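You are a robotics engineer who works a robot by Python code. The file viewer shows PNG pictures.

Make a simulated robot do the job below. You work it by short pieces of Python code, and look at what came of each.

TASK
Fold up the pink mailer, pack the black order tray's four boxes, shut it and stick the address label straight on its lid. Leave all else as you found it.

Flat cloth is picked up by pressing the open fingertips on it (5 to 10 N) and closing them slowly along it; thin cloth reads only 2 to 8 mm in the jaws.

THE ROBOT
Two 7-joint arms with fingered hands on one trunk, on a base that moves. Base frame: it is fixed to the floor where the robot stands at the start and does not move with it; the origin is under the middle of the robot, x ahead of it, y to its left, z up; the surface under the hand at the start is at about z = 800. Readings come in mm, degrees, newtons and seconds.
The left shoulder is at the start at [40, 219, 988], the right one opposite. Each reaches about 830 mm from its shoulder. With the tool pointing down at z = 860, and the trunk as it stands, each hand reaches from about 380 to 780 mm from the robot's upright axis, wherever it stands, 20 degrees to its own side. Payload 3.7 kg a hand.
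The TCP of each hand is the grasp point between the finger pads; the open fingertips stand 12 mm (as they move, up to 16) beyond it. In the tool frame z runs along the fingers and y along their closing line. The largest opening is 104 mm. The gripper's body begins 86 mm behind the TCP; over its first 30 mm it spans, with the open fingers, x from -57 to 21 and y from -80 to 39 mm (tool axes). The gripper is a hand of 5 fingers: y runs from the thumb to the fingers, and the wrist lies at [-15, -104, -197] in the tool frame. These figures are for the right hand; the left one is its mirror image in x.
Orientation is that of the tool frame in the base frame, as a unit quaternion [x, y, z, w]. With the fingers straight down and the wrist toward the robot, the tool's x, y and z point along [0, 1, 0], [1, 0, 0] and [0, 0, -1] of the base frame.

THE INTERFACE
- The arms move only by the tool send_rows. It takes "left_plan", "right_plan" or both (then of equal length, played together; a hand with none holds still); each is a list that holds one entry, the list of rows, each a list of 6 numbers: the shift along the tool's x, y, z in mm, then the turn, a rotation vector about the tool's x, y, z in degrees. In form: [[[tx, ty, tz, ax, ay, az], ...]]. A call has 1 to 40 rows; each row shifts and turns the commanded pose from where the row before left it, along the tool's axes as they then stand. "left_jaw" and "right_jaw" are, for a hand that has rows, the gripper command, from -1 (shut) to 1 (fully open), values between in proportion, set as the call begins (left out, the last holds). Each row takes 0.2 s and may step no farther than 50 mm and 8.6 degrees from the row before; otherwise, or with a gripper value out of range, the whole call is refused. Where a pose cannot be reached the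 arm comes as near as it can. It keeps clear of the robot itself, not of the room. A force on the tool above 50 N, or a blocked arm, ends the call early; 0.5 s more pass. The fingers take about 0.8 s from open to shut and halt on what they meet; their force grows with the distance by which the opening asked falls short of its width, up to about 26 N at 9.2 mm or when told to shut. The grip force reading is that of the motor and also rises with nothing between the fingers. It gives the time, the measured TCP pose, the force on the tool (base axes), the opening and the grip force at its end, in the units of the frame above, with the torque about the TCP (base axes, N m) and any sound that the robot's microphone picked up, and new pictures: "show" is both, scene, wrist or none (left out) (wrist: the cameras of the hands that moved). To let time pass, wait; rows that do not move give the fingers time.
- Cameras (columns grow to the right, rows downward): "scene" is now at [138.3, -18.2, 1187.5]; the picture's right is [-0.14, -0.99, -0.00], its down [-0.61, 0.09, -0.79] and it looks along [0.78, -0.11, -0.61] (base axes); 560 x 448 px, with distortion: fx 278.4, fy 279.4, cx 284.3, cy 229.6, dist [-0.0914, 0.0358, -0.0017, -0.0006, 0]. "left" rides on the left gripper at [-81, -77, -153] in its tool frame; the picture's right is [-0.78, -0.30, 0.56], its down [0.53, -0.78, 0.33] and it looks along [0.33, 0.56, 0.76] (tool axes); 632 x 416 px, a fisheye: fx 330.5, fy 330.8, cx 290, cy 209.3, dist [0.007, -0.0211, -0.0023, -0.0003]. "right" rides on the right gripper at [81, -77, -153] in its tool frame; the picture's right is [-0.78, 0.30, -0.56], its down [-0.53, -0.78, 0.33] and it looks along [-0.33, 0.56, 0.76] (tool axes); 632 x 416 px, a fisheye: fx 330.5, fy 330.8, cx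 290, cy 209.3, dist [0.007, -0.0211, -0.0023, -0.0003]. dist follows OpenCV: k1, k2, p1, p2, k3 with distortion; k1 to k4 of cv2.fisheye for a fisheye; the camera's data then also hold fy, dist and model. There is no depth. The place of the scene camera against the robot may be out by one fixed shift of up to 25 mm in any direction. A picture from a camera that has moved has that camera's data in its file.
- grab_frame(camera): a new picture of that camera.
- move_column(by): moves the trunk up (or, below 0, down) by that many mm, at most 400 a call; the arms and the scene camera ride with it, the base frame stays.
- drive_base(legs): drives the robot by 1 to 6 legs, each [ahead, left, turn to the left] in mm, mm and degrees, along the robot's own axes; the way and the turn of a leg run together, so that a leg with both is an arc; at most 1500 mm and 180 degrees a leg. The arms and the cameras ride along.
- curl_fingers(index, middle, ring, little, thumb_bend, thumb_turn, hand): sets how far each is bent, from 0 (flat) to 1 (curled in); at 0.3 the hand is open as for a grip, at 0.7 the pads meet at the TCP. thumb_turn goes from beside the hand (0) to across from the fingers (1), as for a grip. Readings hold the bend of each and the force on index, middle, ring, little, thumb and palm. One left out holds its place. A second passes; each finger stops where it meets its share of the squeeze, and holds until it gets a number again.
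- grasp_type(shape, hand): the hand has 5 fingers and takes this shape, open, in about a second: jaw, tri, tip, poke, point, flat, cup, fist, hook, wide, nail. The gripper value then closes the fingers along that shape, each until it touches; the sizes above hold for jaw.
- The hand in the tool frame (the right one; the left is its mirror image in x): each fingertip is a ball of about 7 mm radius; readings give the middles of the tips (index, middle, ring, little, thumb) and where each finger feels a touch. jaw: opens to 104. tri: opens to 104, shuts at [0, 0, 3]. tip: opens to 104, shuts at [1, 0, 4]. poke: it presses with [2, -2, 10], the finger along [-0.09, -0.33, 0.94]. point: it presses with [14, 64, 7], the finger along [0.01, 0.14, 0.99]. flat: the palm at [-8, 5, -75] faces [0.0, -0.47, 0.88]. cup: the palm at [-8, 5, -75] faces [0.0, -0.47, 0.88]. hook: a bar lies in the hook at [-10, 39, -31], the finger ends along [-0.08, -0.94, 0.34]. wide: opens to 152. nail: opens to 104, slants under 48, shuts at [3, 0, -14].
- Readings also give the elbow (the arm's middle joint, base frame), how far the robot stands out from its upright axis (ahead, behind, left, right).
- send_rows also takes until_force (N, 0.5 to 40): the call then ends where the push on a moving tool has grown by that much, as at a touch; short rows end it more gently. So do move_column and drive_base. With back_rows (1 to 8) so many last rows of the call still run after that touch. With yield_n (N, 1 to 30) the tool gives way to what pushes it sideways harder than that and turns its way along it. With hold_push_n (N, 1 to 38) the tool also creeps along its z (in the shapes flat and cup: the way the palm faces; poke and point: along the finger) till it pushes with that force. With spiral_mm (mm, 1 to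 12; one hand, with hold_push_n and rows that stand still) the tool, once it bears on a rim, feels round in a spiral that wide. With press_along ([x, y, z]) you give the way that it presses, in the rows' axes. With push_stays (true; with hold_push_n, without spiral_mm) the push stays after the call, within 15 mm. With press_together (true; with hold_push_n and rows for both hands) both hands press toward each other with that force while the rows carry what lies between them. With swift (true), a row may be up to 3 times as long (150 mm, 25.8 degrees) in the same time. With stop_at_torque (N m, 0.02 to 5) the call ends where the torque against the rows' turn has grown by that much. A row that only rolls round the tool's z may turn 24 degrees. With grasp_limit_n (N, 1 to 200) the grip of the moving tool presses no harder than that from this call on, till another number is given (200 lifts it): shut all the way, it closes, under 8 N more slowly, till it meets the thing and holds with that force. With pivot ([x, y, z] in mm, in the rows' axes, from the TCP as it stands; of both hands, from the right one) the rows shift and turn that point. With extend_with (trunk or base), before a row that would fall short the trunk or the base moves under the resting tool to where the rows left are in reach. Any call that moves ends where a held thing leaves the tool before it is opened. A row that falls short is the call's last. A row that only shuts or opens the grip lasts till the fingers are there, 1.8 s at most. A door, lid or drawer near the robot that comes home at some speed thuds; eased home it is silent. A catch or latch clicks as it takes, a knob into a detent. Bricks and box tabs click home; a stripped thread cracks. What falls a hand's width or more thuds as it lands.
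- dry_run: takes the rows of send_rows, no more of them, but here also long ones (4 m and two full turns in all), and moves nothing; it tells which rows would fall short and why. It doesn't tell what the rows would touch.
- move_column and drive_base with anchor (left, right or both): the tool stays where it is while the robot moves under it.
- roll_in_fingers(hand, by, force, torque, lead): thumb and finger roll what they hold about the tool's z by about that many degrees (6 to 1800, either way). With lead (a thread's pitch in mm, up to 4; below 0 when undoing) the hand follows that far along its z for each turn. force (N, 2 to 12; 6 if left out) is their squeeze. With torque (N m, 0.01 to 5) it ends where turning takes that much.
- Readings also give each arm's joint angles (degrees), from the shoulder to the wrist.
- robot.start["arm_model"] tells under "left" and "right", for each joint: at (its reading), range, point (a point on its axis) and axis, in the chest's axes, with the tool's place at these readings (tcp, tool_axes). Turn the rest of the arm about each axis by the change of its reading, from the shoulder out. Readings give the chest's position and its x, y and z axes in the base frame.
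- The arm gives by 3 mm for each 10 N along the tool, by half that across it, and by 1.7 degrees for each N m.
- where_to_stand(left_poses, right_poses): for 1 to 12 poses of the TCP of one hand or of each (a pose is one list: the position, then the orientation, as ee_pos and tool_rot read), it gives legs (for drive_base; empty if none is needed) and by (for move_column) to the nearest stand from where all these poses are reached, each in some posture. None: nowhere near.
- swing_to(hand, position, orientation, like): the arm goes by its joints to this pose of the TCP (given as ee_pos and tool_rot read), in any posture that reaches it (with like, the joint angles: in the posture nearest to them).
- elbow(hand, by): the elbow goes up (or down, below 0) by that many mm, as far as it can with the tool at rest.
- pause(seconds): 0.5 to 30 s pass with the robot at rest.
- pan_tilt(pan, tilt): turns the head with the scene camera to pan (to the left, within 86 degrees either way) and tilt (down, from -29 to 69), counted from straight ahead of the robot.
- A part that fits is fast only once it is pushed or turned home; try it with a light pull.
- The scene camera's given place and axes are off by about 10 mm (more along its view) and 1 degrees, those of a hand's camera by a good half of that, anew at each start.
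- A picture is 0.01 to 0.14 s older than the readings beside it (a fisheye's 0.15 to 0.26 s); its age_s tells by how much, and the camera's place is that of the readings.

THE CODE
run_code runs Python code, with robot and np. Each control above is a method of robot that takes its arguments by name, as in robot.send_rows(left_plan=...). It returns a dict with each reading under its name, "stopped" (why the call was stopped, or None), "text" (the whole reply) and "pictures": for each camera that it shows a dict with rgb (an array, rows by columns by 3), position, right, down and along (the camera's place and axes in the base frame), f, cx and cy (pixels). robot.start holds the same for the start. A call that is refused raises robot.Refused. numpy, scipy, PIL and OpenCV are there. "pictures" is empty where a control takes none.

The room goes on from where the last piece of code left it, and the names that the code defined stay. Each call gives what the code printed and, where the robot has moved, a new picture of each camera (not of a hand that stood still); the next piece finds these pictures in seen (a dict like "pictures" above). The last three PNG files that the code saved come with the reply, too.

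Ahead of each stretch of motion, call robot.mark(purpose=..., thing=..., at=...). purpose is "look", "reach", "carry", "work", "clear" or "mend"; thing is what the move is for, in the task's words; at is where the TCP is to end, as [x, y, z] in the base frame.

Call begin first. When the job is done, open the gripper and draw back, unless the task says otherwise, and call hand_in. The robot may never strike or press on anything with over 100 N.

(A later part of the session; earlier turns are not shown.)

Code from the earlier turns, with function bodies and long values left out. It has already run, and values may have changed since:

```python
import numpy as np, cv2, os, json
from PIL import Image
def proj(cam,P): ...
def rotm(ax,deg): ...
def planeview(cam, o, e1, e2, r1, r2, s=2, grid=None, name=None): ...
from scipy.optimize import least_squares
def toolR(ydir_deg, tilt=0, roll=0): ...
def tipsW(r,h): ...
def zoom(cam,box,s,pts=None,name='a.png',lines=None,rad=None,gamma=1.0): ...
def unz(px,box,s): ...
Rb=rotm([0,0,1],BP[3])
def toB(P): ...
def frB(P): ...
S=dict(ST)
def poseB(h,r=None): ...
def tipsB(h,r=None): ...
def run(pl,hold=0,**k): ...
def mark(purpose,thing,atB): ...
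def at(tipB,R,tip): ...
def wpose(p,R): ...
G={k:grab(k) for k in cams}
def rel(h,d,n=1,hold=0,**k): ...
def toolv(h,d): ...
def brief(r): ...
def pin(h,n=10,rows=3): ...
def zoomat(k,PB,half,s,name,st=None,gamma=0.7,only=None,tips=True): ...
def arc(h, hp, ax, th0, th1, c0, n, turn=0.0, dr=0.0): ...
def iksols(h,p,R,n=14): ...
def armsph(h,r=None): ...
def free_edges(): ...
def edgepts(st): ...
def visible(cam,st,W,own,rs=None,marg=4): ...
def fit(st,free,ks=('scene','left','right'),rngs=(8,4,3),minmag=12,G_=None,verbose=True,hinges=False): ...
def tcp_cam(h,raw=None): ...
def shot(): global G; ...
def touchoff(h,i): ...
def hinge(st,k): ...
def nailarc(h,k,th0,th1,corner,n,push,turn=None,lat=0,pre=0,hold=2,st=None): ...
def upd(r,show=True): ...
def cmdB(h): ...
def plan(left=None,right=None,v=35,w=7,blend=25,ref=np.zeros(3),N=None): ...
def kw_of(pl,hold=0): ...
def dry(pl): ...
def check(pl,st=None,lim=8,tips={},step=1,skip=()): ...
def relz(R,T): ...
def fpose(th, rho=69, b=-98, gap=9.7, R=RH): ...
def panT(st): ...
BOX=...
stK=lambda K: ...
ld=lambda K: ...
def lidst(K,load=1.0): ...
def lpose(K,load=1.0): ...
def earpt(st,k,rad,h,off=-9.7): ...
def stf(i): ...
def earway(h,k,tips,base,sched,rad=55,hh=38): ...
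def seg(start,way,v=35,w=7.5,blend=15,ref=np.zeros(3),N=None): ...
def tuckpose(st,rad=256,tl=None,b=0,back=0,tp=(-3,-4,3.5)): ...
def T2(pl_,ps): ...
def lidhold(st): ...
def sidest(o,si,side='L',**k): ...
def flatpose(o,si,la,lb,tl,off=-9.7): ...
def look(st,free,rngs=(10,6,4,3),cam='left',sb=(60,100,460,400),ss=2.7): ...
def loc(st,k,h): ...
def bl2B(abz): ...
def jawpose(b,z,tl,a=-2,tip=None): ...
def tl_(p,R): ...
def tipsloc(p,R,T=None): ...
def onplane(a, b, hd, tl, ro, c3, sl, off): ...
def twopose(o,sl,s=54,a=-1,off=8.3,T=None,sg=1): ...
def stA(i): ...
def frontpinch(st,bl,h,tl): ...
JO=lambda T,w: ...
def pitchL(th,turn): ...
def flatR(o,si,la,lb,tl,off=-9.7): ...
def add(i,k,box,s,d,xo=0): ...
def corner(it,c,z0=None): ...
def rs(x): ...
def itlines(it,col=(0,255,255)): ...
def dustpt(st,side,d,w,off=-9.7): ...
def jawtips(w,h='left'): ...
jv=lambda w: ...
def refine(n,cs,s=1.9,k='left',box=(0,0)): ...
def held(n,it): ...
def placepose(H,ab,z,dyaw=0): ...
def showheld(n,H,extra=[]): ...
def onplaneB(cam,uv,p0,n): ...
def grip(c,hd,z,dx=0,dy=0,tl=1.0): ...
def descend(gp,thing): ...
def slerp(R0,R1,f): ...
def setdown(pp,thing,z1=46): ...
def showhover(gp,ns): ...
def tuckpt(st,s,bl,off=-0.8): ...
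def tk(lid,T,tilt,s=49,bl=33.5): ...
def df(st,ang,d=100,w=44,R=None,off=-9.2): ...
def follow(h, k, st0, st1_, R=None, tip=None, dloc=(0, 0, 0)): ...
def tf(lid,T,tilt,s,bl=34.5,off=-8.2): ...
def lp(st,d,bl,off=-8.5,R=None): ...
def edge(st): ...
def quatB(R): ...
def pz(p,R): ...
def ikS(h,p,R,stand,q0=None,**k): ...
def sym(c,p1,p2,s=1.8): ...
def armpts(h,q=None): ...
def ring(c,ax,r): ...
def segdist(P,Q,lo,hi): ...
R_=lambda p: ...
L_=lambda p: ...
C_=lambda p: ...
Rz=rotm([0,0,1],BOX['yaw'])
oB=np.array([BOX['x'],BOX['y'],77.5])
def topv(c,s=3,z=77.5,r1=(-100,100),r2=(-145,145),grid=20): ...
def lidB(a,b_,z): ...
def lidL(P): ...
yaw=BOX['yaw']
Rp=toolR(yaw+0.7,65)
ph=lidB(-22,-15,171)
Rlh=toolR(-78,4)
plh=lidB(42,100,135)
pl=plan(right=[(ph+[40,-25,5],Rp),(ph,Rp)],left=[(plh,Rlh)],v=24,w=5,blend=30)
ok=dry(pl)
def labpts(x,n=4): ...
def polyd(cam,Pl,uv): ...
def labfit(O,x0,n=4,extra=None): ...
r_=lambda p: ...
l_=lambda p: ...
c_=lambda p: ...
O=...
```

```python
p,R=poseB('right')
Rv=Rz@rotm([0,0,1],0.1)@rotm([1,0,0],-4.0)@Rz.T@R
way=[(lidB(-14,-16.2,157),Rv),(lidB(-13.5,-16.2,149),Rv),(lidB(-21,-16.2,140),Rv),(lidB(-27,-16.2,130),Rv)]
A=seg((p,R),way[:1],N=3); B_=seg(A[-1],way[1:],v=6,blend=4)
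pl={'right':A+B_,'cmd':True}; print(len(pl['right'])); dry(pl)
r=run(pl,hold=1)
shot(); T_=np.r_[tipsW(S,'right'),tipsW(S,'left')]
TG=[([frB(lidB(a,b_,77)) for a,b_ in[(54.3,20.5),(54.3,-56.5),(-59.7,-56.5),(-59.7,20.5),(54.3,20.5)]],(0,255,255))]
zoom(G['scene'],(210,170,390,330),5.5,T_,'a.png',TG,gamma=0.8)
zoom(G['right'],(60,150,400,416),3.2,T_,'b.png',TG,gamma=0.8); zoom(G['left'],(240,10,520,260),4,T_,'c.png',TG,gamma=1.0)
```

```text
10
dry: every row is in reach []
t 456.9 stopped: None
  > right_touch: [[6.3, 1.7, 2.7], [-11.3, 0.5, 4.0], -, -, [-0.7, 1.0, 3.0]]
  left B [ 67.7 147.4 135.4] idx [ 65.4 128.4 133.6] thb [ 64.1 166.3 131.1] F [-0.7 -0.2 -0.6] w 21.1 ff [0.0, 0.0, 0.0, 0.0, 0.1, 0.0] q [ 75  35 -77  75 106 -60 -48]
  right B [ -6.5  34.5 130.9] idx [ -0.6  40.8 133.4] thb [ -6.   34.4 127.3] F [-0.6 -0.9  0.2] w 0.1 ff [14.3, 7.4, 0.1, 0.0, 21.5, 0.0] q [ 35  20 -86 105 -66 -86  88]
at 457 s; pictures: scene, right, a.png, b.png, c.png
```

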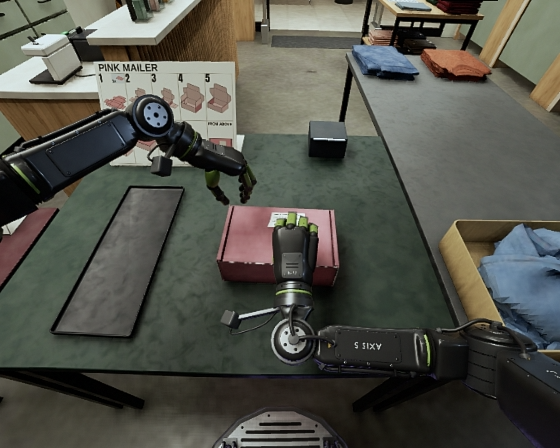

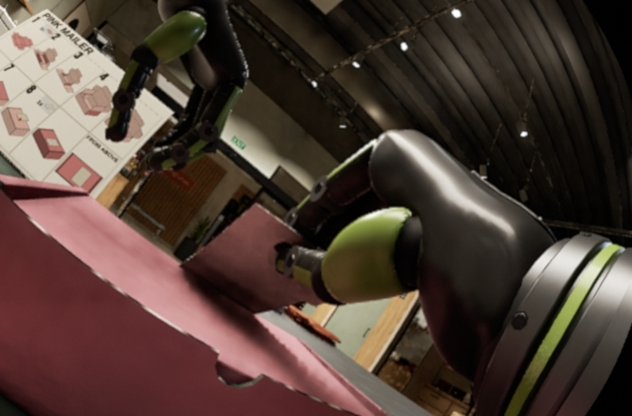

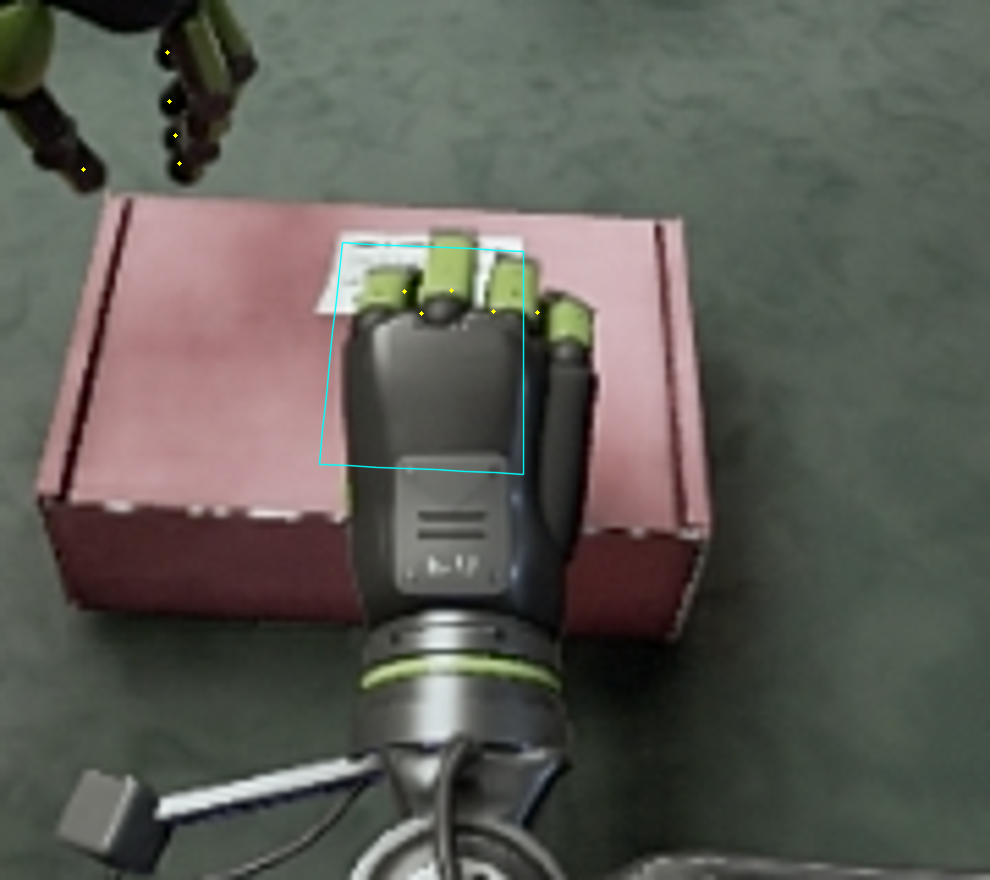

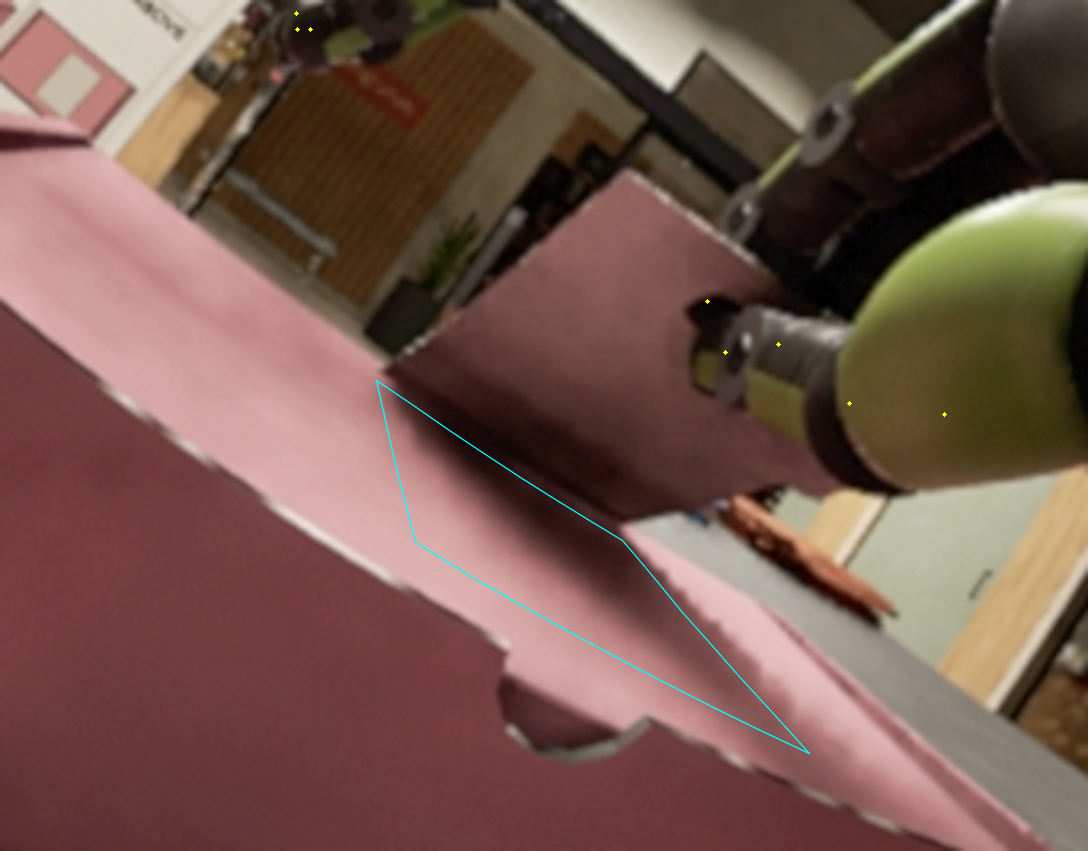

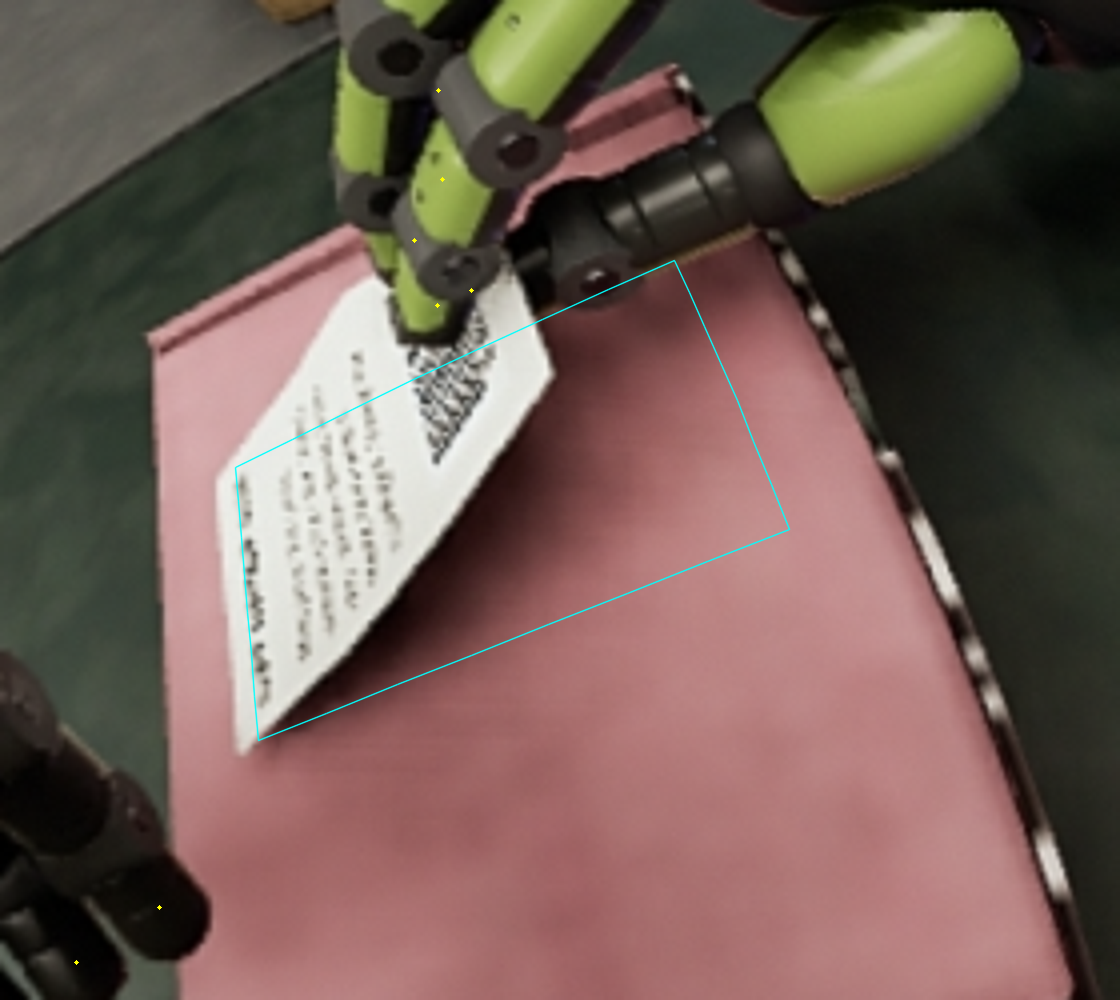

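```python
def edge_line(c,a_rng,b_rng,sign,z=78.5,chan='g',s=4):
    # step along a in a top view; returns a(b) line
    im=planeview(c,frB([oB[0],oB[1],z]),Rb@Rz[:,0],Rb@Rz[:,1],a_rng,b_rng,s=s).astype(float)
    g=im[...,1] if chan=='g' else im[...,0]
    d=sign*np.diff(cv2.GaussianBlur(g,(0,0),2),axis=0); d=np.clip(d-0.4*d.max(0),0,None)
    A=a_rng[1]-(np.arange(d.shape[0])+0.5)/s; Bv=b_rng[1]-np.arange(d.shape[1])/s
    e=(d*A[:,None]).sum(0)/np.maximum(d.sum(0),1e-9); ok=d.sum(0)>0.5*np.median(d.sum(0))
    k=np.polyfit(Bv[ok],e[ok],1); res=e-np.polyval(k,Bv); ok&=np.abs(res)<1.5; k=np.polyfit(Bv[ok],e[ok],1)
    return round(float(np.polyval(k,-18)),1),round(float(-np.degrees(np.arctan(k[0]))),2)
print('left cam: label far edge',edge_line(G['left'],(55,68),(-52,16),1),'lid back edge',edge_line(G['left'],(68,86),(-100,55),1,chan='r'))
Image.fromarray(topv(G['left'],3.6,z=78.5)).save('a.png'); Image.fromarray(topv(G['scene'],3.6,z=78.5)).save('b.png')
l2=lambda p:unz(p,(240,10),4); r2=lambda p:unz(p,(60,150),3.2); c2=lambda p:unz(p,(210,170),5.5)
O=[('left','farL',l2((239,755))),('left','farR',l2((215,481))),('left','nearL',l2((556,373))),('left','near',l2((510,262))),('left','left',l2((345,655))),('left','left',l2((450,512))),('left','right',l2((345,292))),('left','right',l2((280,390))),
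   ('right','nearL',r2((629,169))),('right','near',r2((765,272))),('right','farL',r2((383,373))),('right','farR',r2((622,521))),('right','left',r2((520,262))),('right','right',r2((740,497))),
   ('scene','farL',c2((341,233))),('scene','farR',c2((523,238))),('scene','nearL',c2((316,312)))]
xl=labfit(O,np.r_[poseB('right')[0]+[-10,-3,10],0,0,76,113,[33,33,25]],3)
print('TCP',lidL(poseB('right')[0]))
```

```text
left cam: label far edge (58.7, 0.85) lid back edge (75.8, 0.13)
yaw 0.3±0.3 roll -1.3±0.3 W 76.4 L 115.0 pitch [37. 36. 26.] cost 7.5 shifts [ 0.6  1.  -1.  -0.2 -0.7  1.  -0.3 -0.3  0.1]
near [-37.6  21.9 139.8] [-37.2 -54.5 141.6] far [58.7 20.9 77.8] [ 59.1 -55.4  79.6]
TCP [-26.64928269 -15.66141677 130.9303485 ]
at 457 s; pictures: a.png, b.png
```

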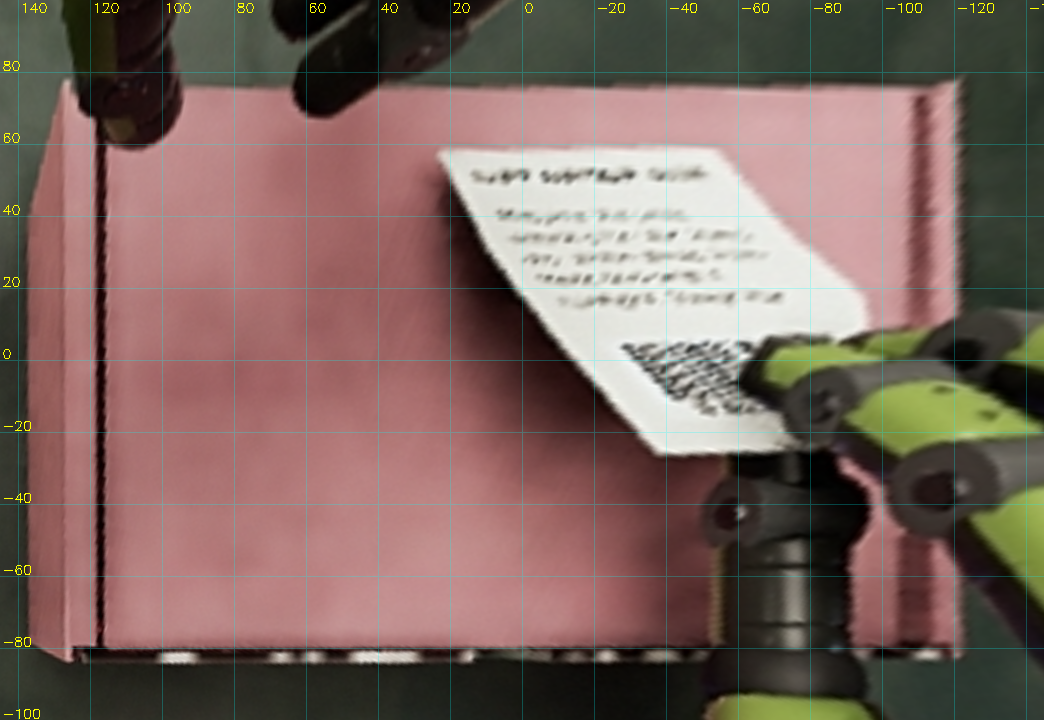

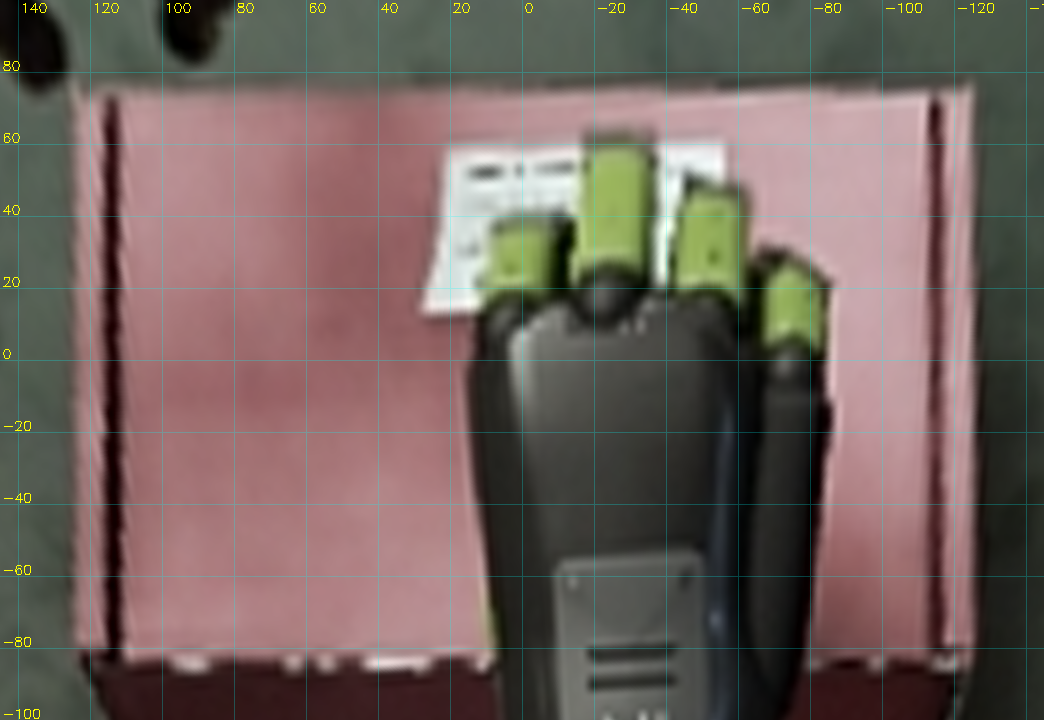

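```python
p,R=poseB('right')
Rv2=Rz@rotm([0,0,1],-0.3)@rotm([1,0,0],1.1)@Rz.T@R
way=[(lidB(-31,-15.7,120),Rv2),(lidB(-35.5,-15.8,107),Rv2)]
tLp=jawtips(22)[:2].mean(0); RLp=toolR(yaw-84,-6)
def lf(a,b_,z,R=None): return at(lidB(a,b_,z),RLp if R is None else R,tLp)
wl=[lf(42,20,125),lf(41,-17,104)]
pl=plan(left=wl,right=way,v=16,w=4,blend=15); print(len(pl['left'])); check(pl,BOX,lim=15); ok=dry(pl)
if ok:
    r=run(pl,hold=1)
    shot(); T_=np.r_[tipsW(S,'right'),tipsW(S,'left')]
    zoom(G['scene'],(210,170,390,330),5.5,T_,'a.png',TG,gamma=0.8)
    zoom(G['right'],(60,150,400,416),3.2,T_,'b.png',None,gamma=0.8); zoom(G['left'],None,1.7,T_,'c.png',TG,gamma=1.0)
    print([np.round(lidL(t),1) for t in tipsB('left')],lidL(poseB('right')[0]))
```

```text
8
near: {'l:other': (('i2', 'i2', 47.2), 5), 'r:other': (('i2', 'i2', 47.2), 5)}
dry: every row is in reach []
t 459.8 stopped: None
  > right_touch: [[6.4, 2.3, 3.2], [-11.1, 0.9, 3.8], -, -, [-0.4, 0.5, 3.5]]
  left B [ 58.3  46.2 109.5] idx [ 53.   28.4 104.5] thb [ 57.7  65.9 108.6] F [ 0.4 -0.   0.5] w 21.1 ff [0.0, 0.0, 0.0, 0.0, 0.0, 0.0] q [ 78  16 -83  64  99 -65 -45]
  right B [-15.1  35.8 105. ] idx [ -9.2  42.  107.6] thb [-14.7  35.8 101.4] F [-0.2 -0.6 -0.3] w 0.1 ff [14.2, 7.3, 0.1, 0.0, 21.5, 0.0] q [ 32  19 -87 102 -69 -87  92]
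[array([ 33. , -18.4, 104.5]), array([ 50.1, -16.9, 103.8]), array([ 65.6, -15.7, 108.1]), array([ 81.3, -18.3, 119.9]), array([ 35.7,  19.3, 108.6])] [-35.37545172 -14.82238516 105.0303485 ]
at 460 s; pictures: scene, right, left, a.png, b.png, c.png
```

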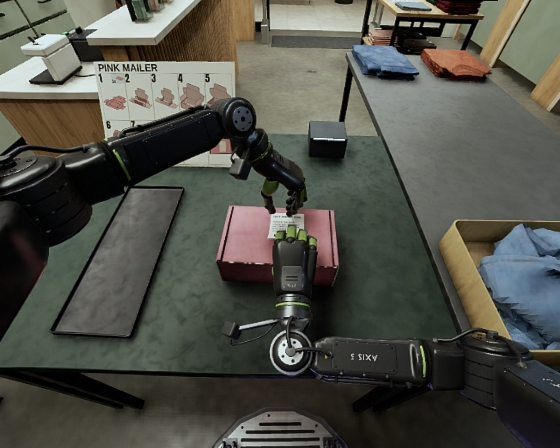

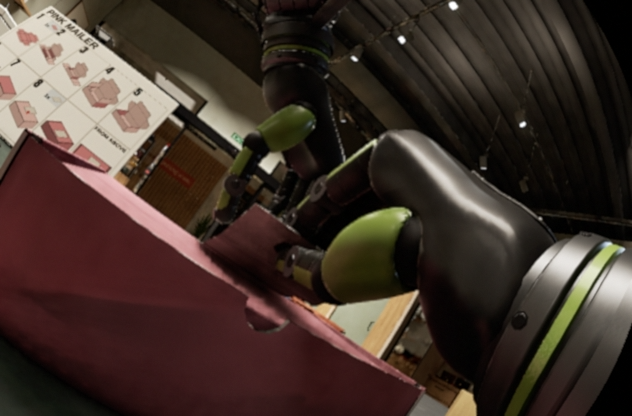

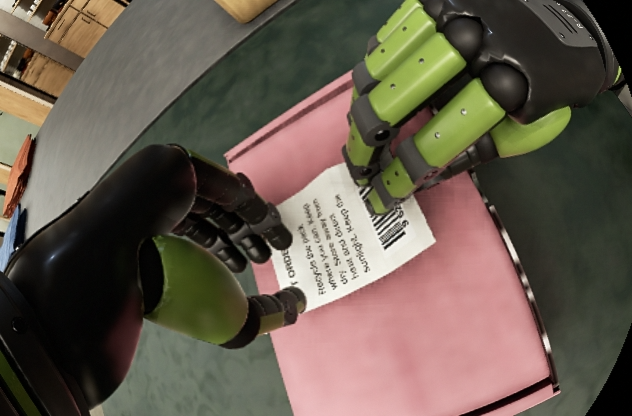

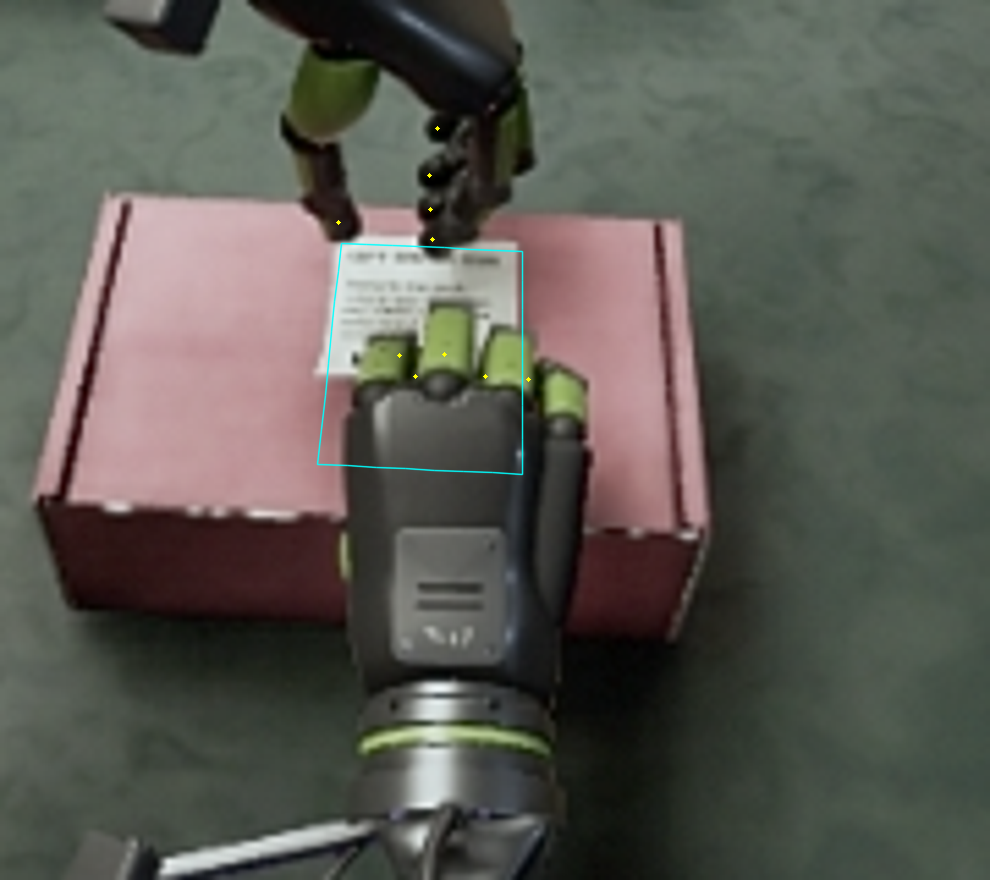

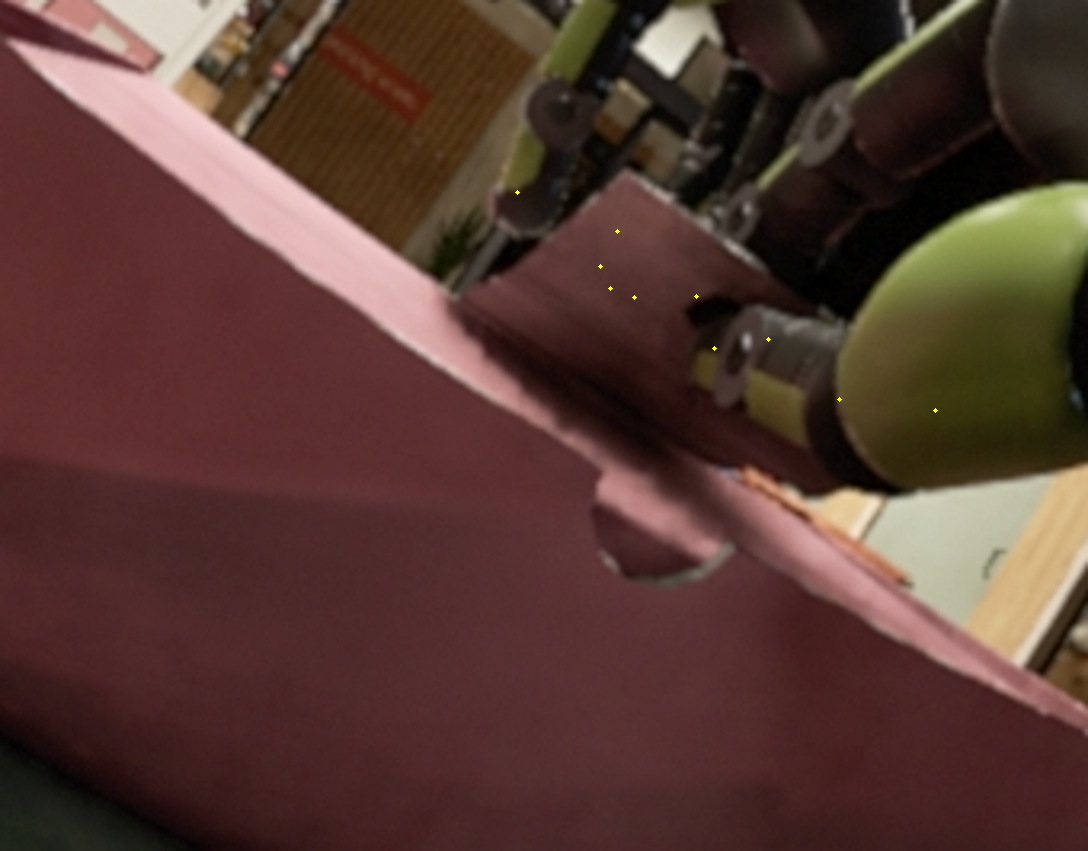

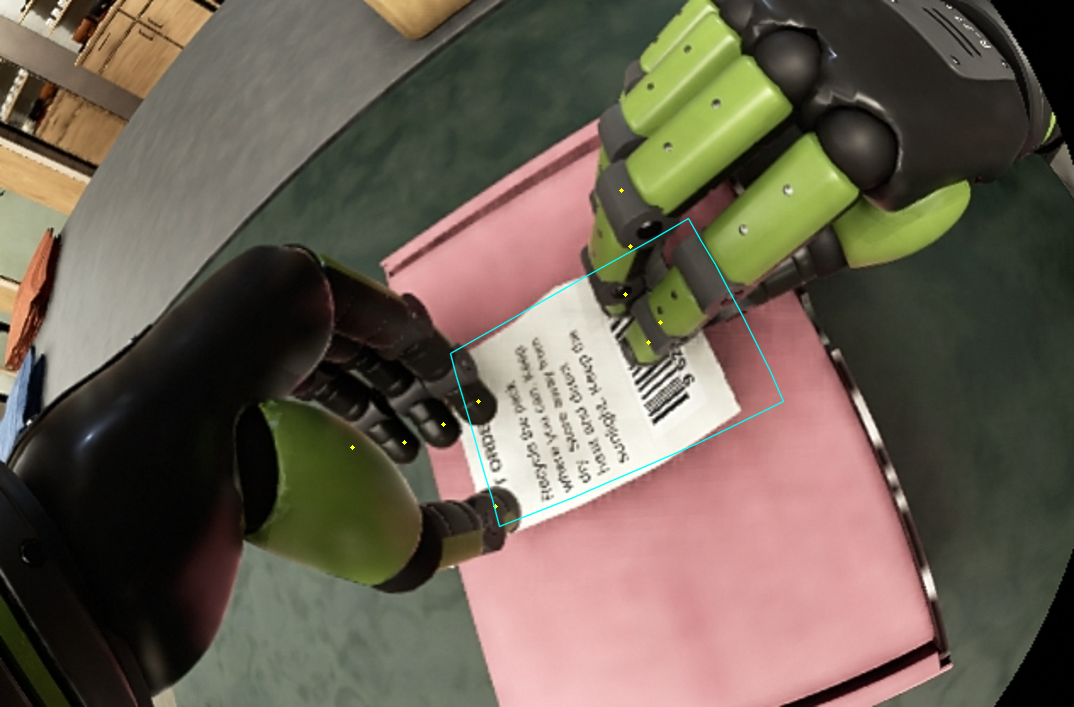

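```python
Image.fromarray(topv(G['left'],3.6,z=78.5)).save('a.png'); Image.fromarray(topv(G['scene'],3.6,z=78.5)).save('b.png')
def side_line(c,a_rng,b_rng,sign,z=78.5,s=4,ch=1):
    im=planeview(c,frB([oB[0],oB[1],z]),Rb@Rz[:,0],Rb@Rz[:,1],a_rng,b_rng,s=s).astype(float)
    d=sign*np.diff(cv2.GaussianBlur(im[...,ch],(0,0),2),axis=1); d=np.clip(d-0.4*d.max(1)[:,None],0,None)
    Bv=b_rng[1]-(np.arange(d.shape[1])+0.5)/s; A=a_rng[1]-np.arange(d.shape[0])/s
    e=(d*Bv).sum(1)/np.maximum(d.sum(1),1e-9); k=np.polyfit(A,e,1); ok=np.abs(e-np.polyval(k,A))<1.2; k=np.polyfit(A[ok],e[ok],1)
    return round(float(np.polyval(k,A.mean())),1),round(float(np.degrees(np.arctan(k[0]))),2)
print('scene far edge',edge_line(G['scene'],(53,66),(-52,18),1),'lid back',edge_line(G['scene'],(68,86),(-105,105),1,chan='r'))
print('left far edge',edge_line(G['left'],(53,66),(-15,12),1))
```

```text
scene far edge (57.5, 0.15) lid back (74.5, -0.14)
left far edge (59.5, 1.38)
at 460 s; pictures: a.png, b.png
```

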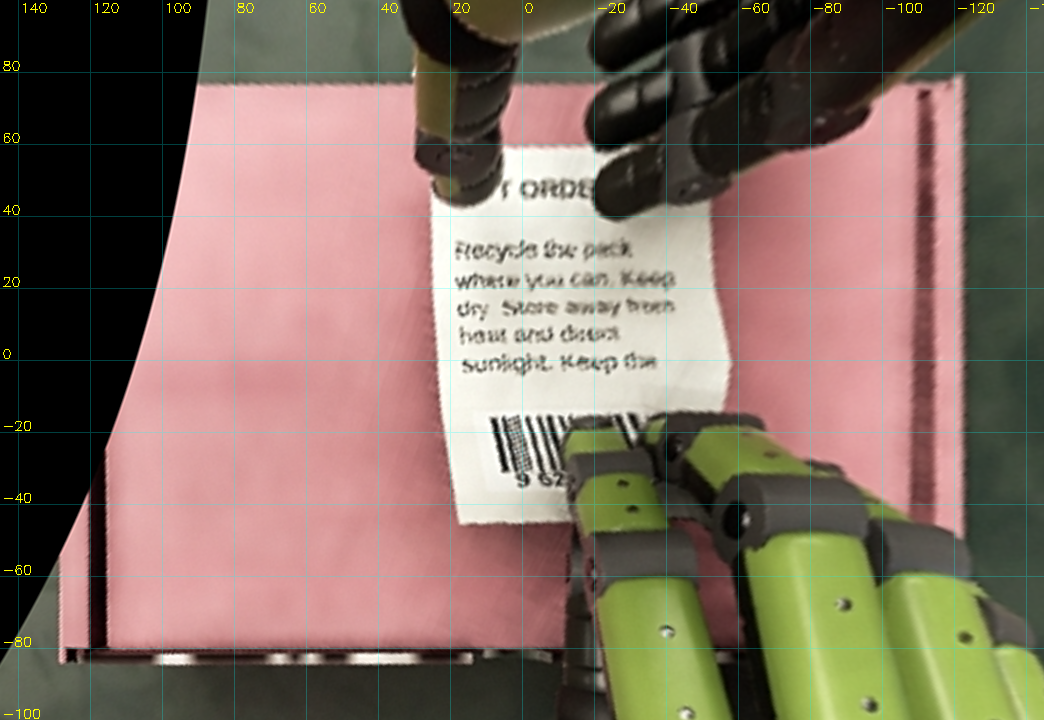

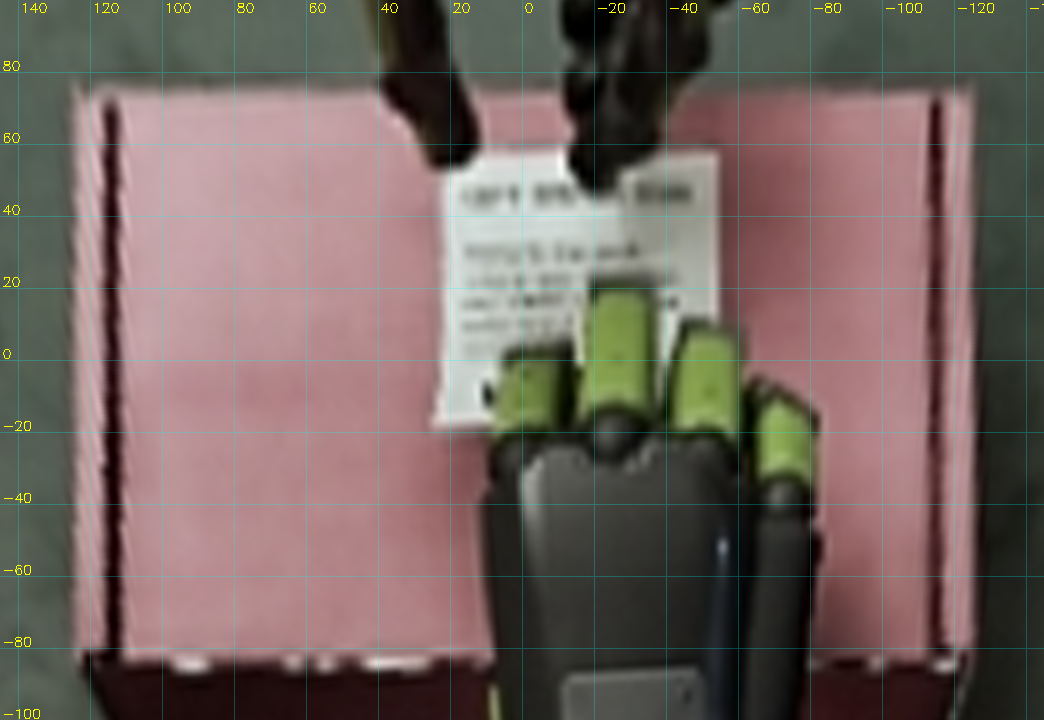

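```python
pr_,Rr_=poseB('right'); pl_,Rl_=poseB('left')
dR_=Rz@[-3.8,-1.0,0]; dL_=Rz@[-3.5,0,0]
pl={'right':[(pr_+dR_*f,Rr_) for f in(.5,1,1,1,1,1)],'left':[(pl_+dL_*f+[0,0,-z],Rl_) for f,z in((.5,4),(1,8),(1,12),(1,16),(1,20),(1,24))]}
mark('work','address label',lidB(38,-17,86))
r=run(pl,until_force=5)
shot(); T_=np.r_[tipsW(S,'right'),tipsW(S,'left')]
Image.fromarray(topv(G['left'],3.6,z=78.5)).save('a.png'); Image.fromarray(topv(G['scene'],3.6,z=78.5)).save('b.png')
print([np.round(lidL(t),1) for t in tipsB('left')],lidL(poseB('right')[0]), r.get('heard'))
```

```text
t 461.6 stopped: stopped in row 6 (left hand): the force on the tool changed by as much as was asked; the commanded pose now lies on the row's line, as far along as the tool got
  > left_touch: [[-7.2, 17.7, 12.0], [14.8, 14.2, 11.8], -, -, -]
  > right_touch: [[7.6, 2.6, 2.9], [-11.2, 0.6, 3.7], -, -, [-0.2, 1.1, 2.4]]
  left B [55.8 47.1 92.1] idx [50.2 31.1 85.9] thb [55.2 66.8 91.2] F [-0.3  0.9  2.7] w 20.7 ff [2.1, 0.6, 0.0, 0.0, 0.0, 0.0] q [ 77  16 -85  64 100 -62 -45]
  right B [-19.9  34.6 105.9] idx [-13.9  40.8 108.5] thb [-19.7  35.2 102.1] F [-0.3 -1.1  0.1] w 0.1 ff [14.2, 7.8, 0.0, 0.0, 22.0, 0.0] q [ 32  19 -87 103 -69 -87  92]
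[array([ 30.1, -15.8,  85.9]), array([ 47.5, -16.1,  86.4]), array([ 63. , -14.9,  90.6]), array([ 78.7, -17.5, 102.4]), array([33.1, 20.1, 91.2])] [-40.05115958 -16.30149166 105.9303485 ] None
at 462 s; pictures: scene, right, left, a.png, b.png
```

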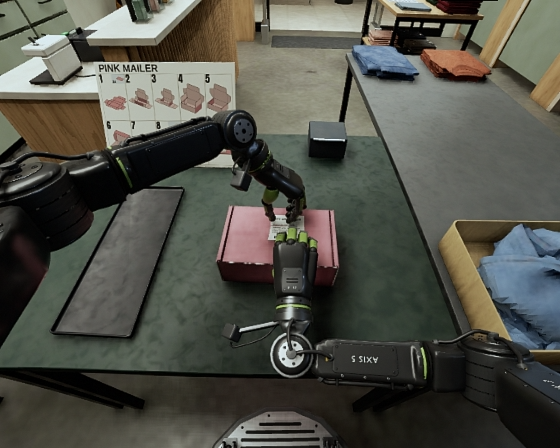

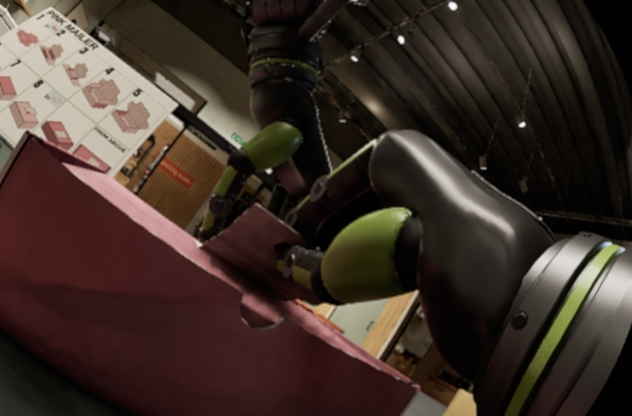

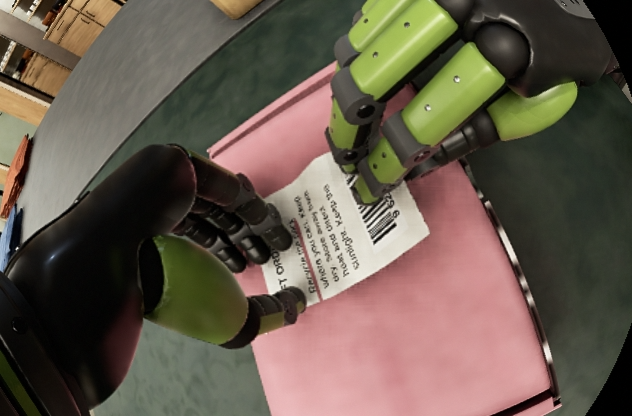

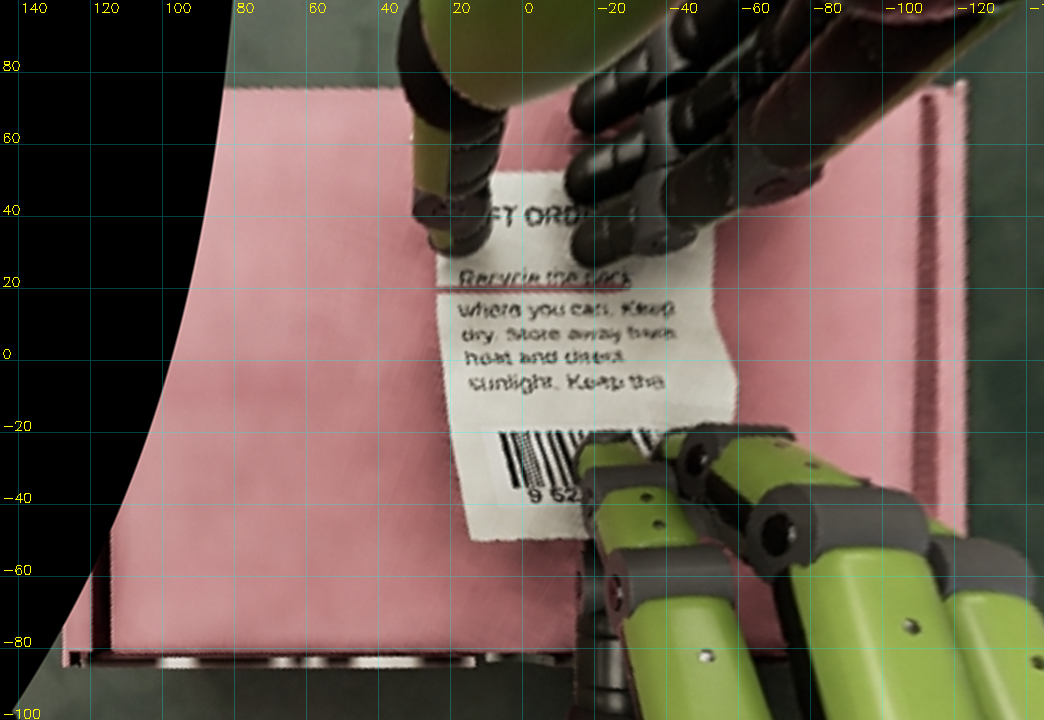

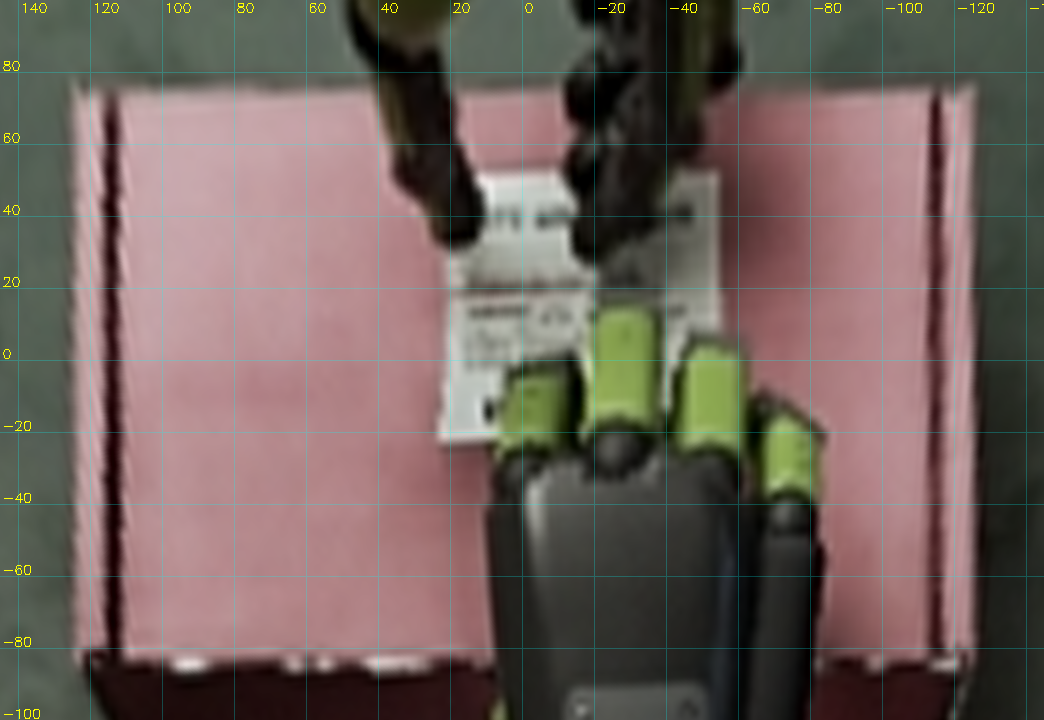

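```python
r=pin('left',8,rows=4)
pr_,Rr_=poseB('right')
D=[[0,0,1.5],[-2,0,3.5],[-10,0,5],[-25,0,6],[-42,0,7],[-58,-4,10],[-68,-20,18],[-72,-42,28]]
pl={'right':[(pr_+Rz@np.array(d,float),Rr_) for d in D]}; dry(pl)
mark('clear','address label',pl['right'][-1][0])
r=run(pl,right_jaw=jv(15))
shot(); T_=np.r_[tipsW(S,'right'),tipsW(S,'left')]
Image.fromarray(topv(G['left'],3.6,z=78.5)).save('a.png'); Image.fromarray(topv(G['scene'],3.6,z=78.5)).save('b.png'); zoom(G['right'],None,1.7,None,'c.png',None,gamma=0.8)
print([np.round(lidL(t),1) for t in tipsB('left')],lidL(poseB('right')[0]), r.get('heard'), toB(np.array(S['right_elbow'])))
```

```text
t 462.9 stopped: None
  > left_mean force: [-0.99, 0.08, 6.3]
  > left_touch: [[-9.0, 18.2, 12.2], [13.1, 16.2, 10.9], -, -, -]
  > right_mean force: [0.63, -0.12, -0.57]
  > right_touch: [[7.3, 1.5, 3.1], [-11.0, 0.9, 3.2], -, -, [-0.6, 0.3, 3.0]]
  left B [55.4 46.8 91.8] idx [49.8 30.9 85.6] thb [54.9 66.5 90.9] F [-0.7 -0.8  8.5] w 21.6 ff [4.6, 3.3, 0.0, 0.0, 0.1, 0.1] q [ 77  16 -85  64 100 -62 -46]
  right B [-20.   34.5 105.9] idx [-14.   40.8 108.5] thb [-19.8  35.1 102.1] F [ 1.1 -0.2 -0.2] w 0.1 ff [14.0, 7.7, 0.1, 0.1, 21.8, 0.0] q [ 32  19 -87 102 -69 -87  92]
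dry: every row is in reach []
t 465.6 stopped: None
  > left_touch: [[-8.0, 20.4, 11.5], [14.1, 16.2, 12.1], -, -, -]
  > right_touch: [-, -, -, -, [-0.1, -8.2, 3.1]]
  left B [54.4 44.8 92. ] idx [48.8 25.7 86.2] thb [53.8 64.4 91.1] F [-1.3 -1.1  6.9] w 21.9 ff [5.5, 1.7, 0.0, 0.0, 0.0, 0.0] q [ 77  16 -85  64 100 -62 -46]
  right B [-93.7  -4.5 134.5] idx [-84.    1.6 145.7] thb [-98.4  -4.3 119.2] F [ 0.4 -0.9  0. ] w 14.4 ff [0.0, 0.0, 0.0, 0.0, 0.4, 0.0] q [ 27  28 -91 120 -76 -93  85]
[array([ 29.1, -21.4,  86.2]), array([ 46.3, -18.5,  86.3]), array([ 61.8, -17.3,  90.5]), array([ 77.5, -19.9, 102.3]), array([31.9, 17.7, 91.1])] [-111.55139538  -59.37870467  134.5303485 ] None [-320.35800032 -300.33460876  136.7303485 ]
at 466 s; pictures: scene, right, a.png, b.png, c.png
```

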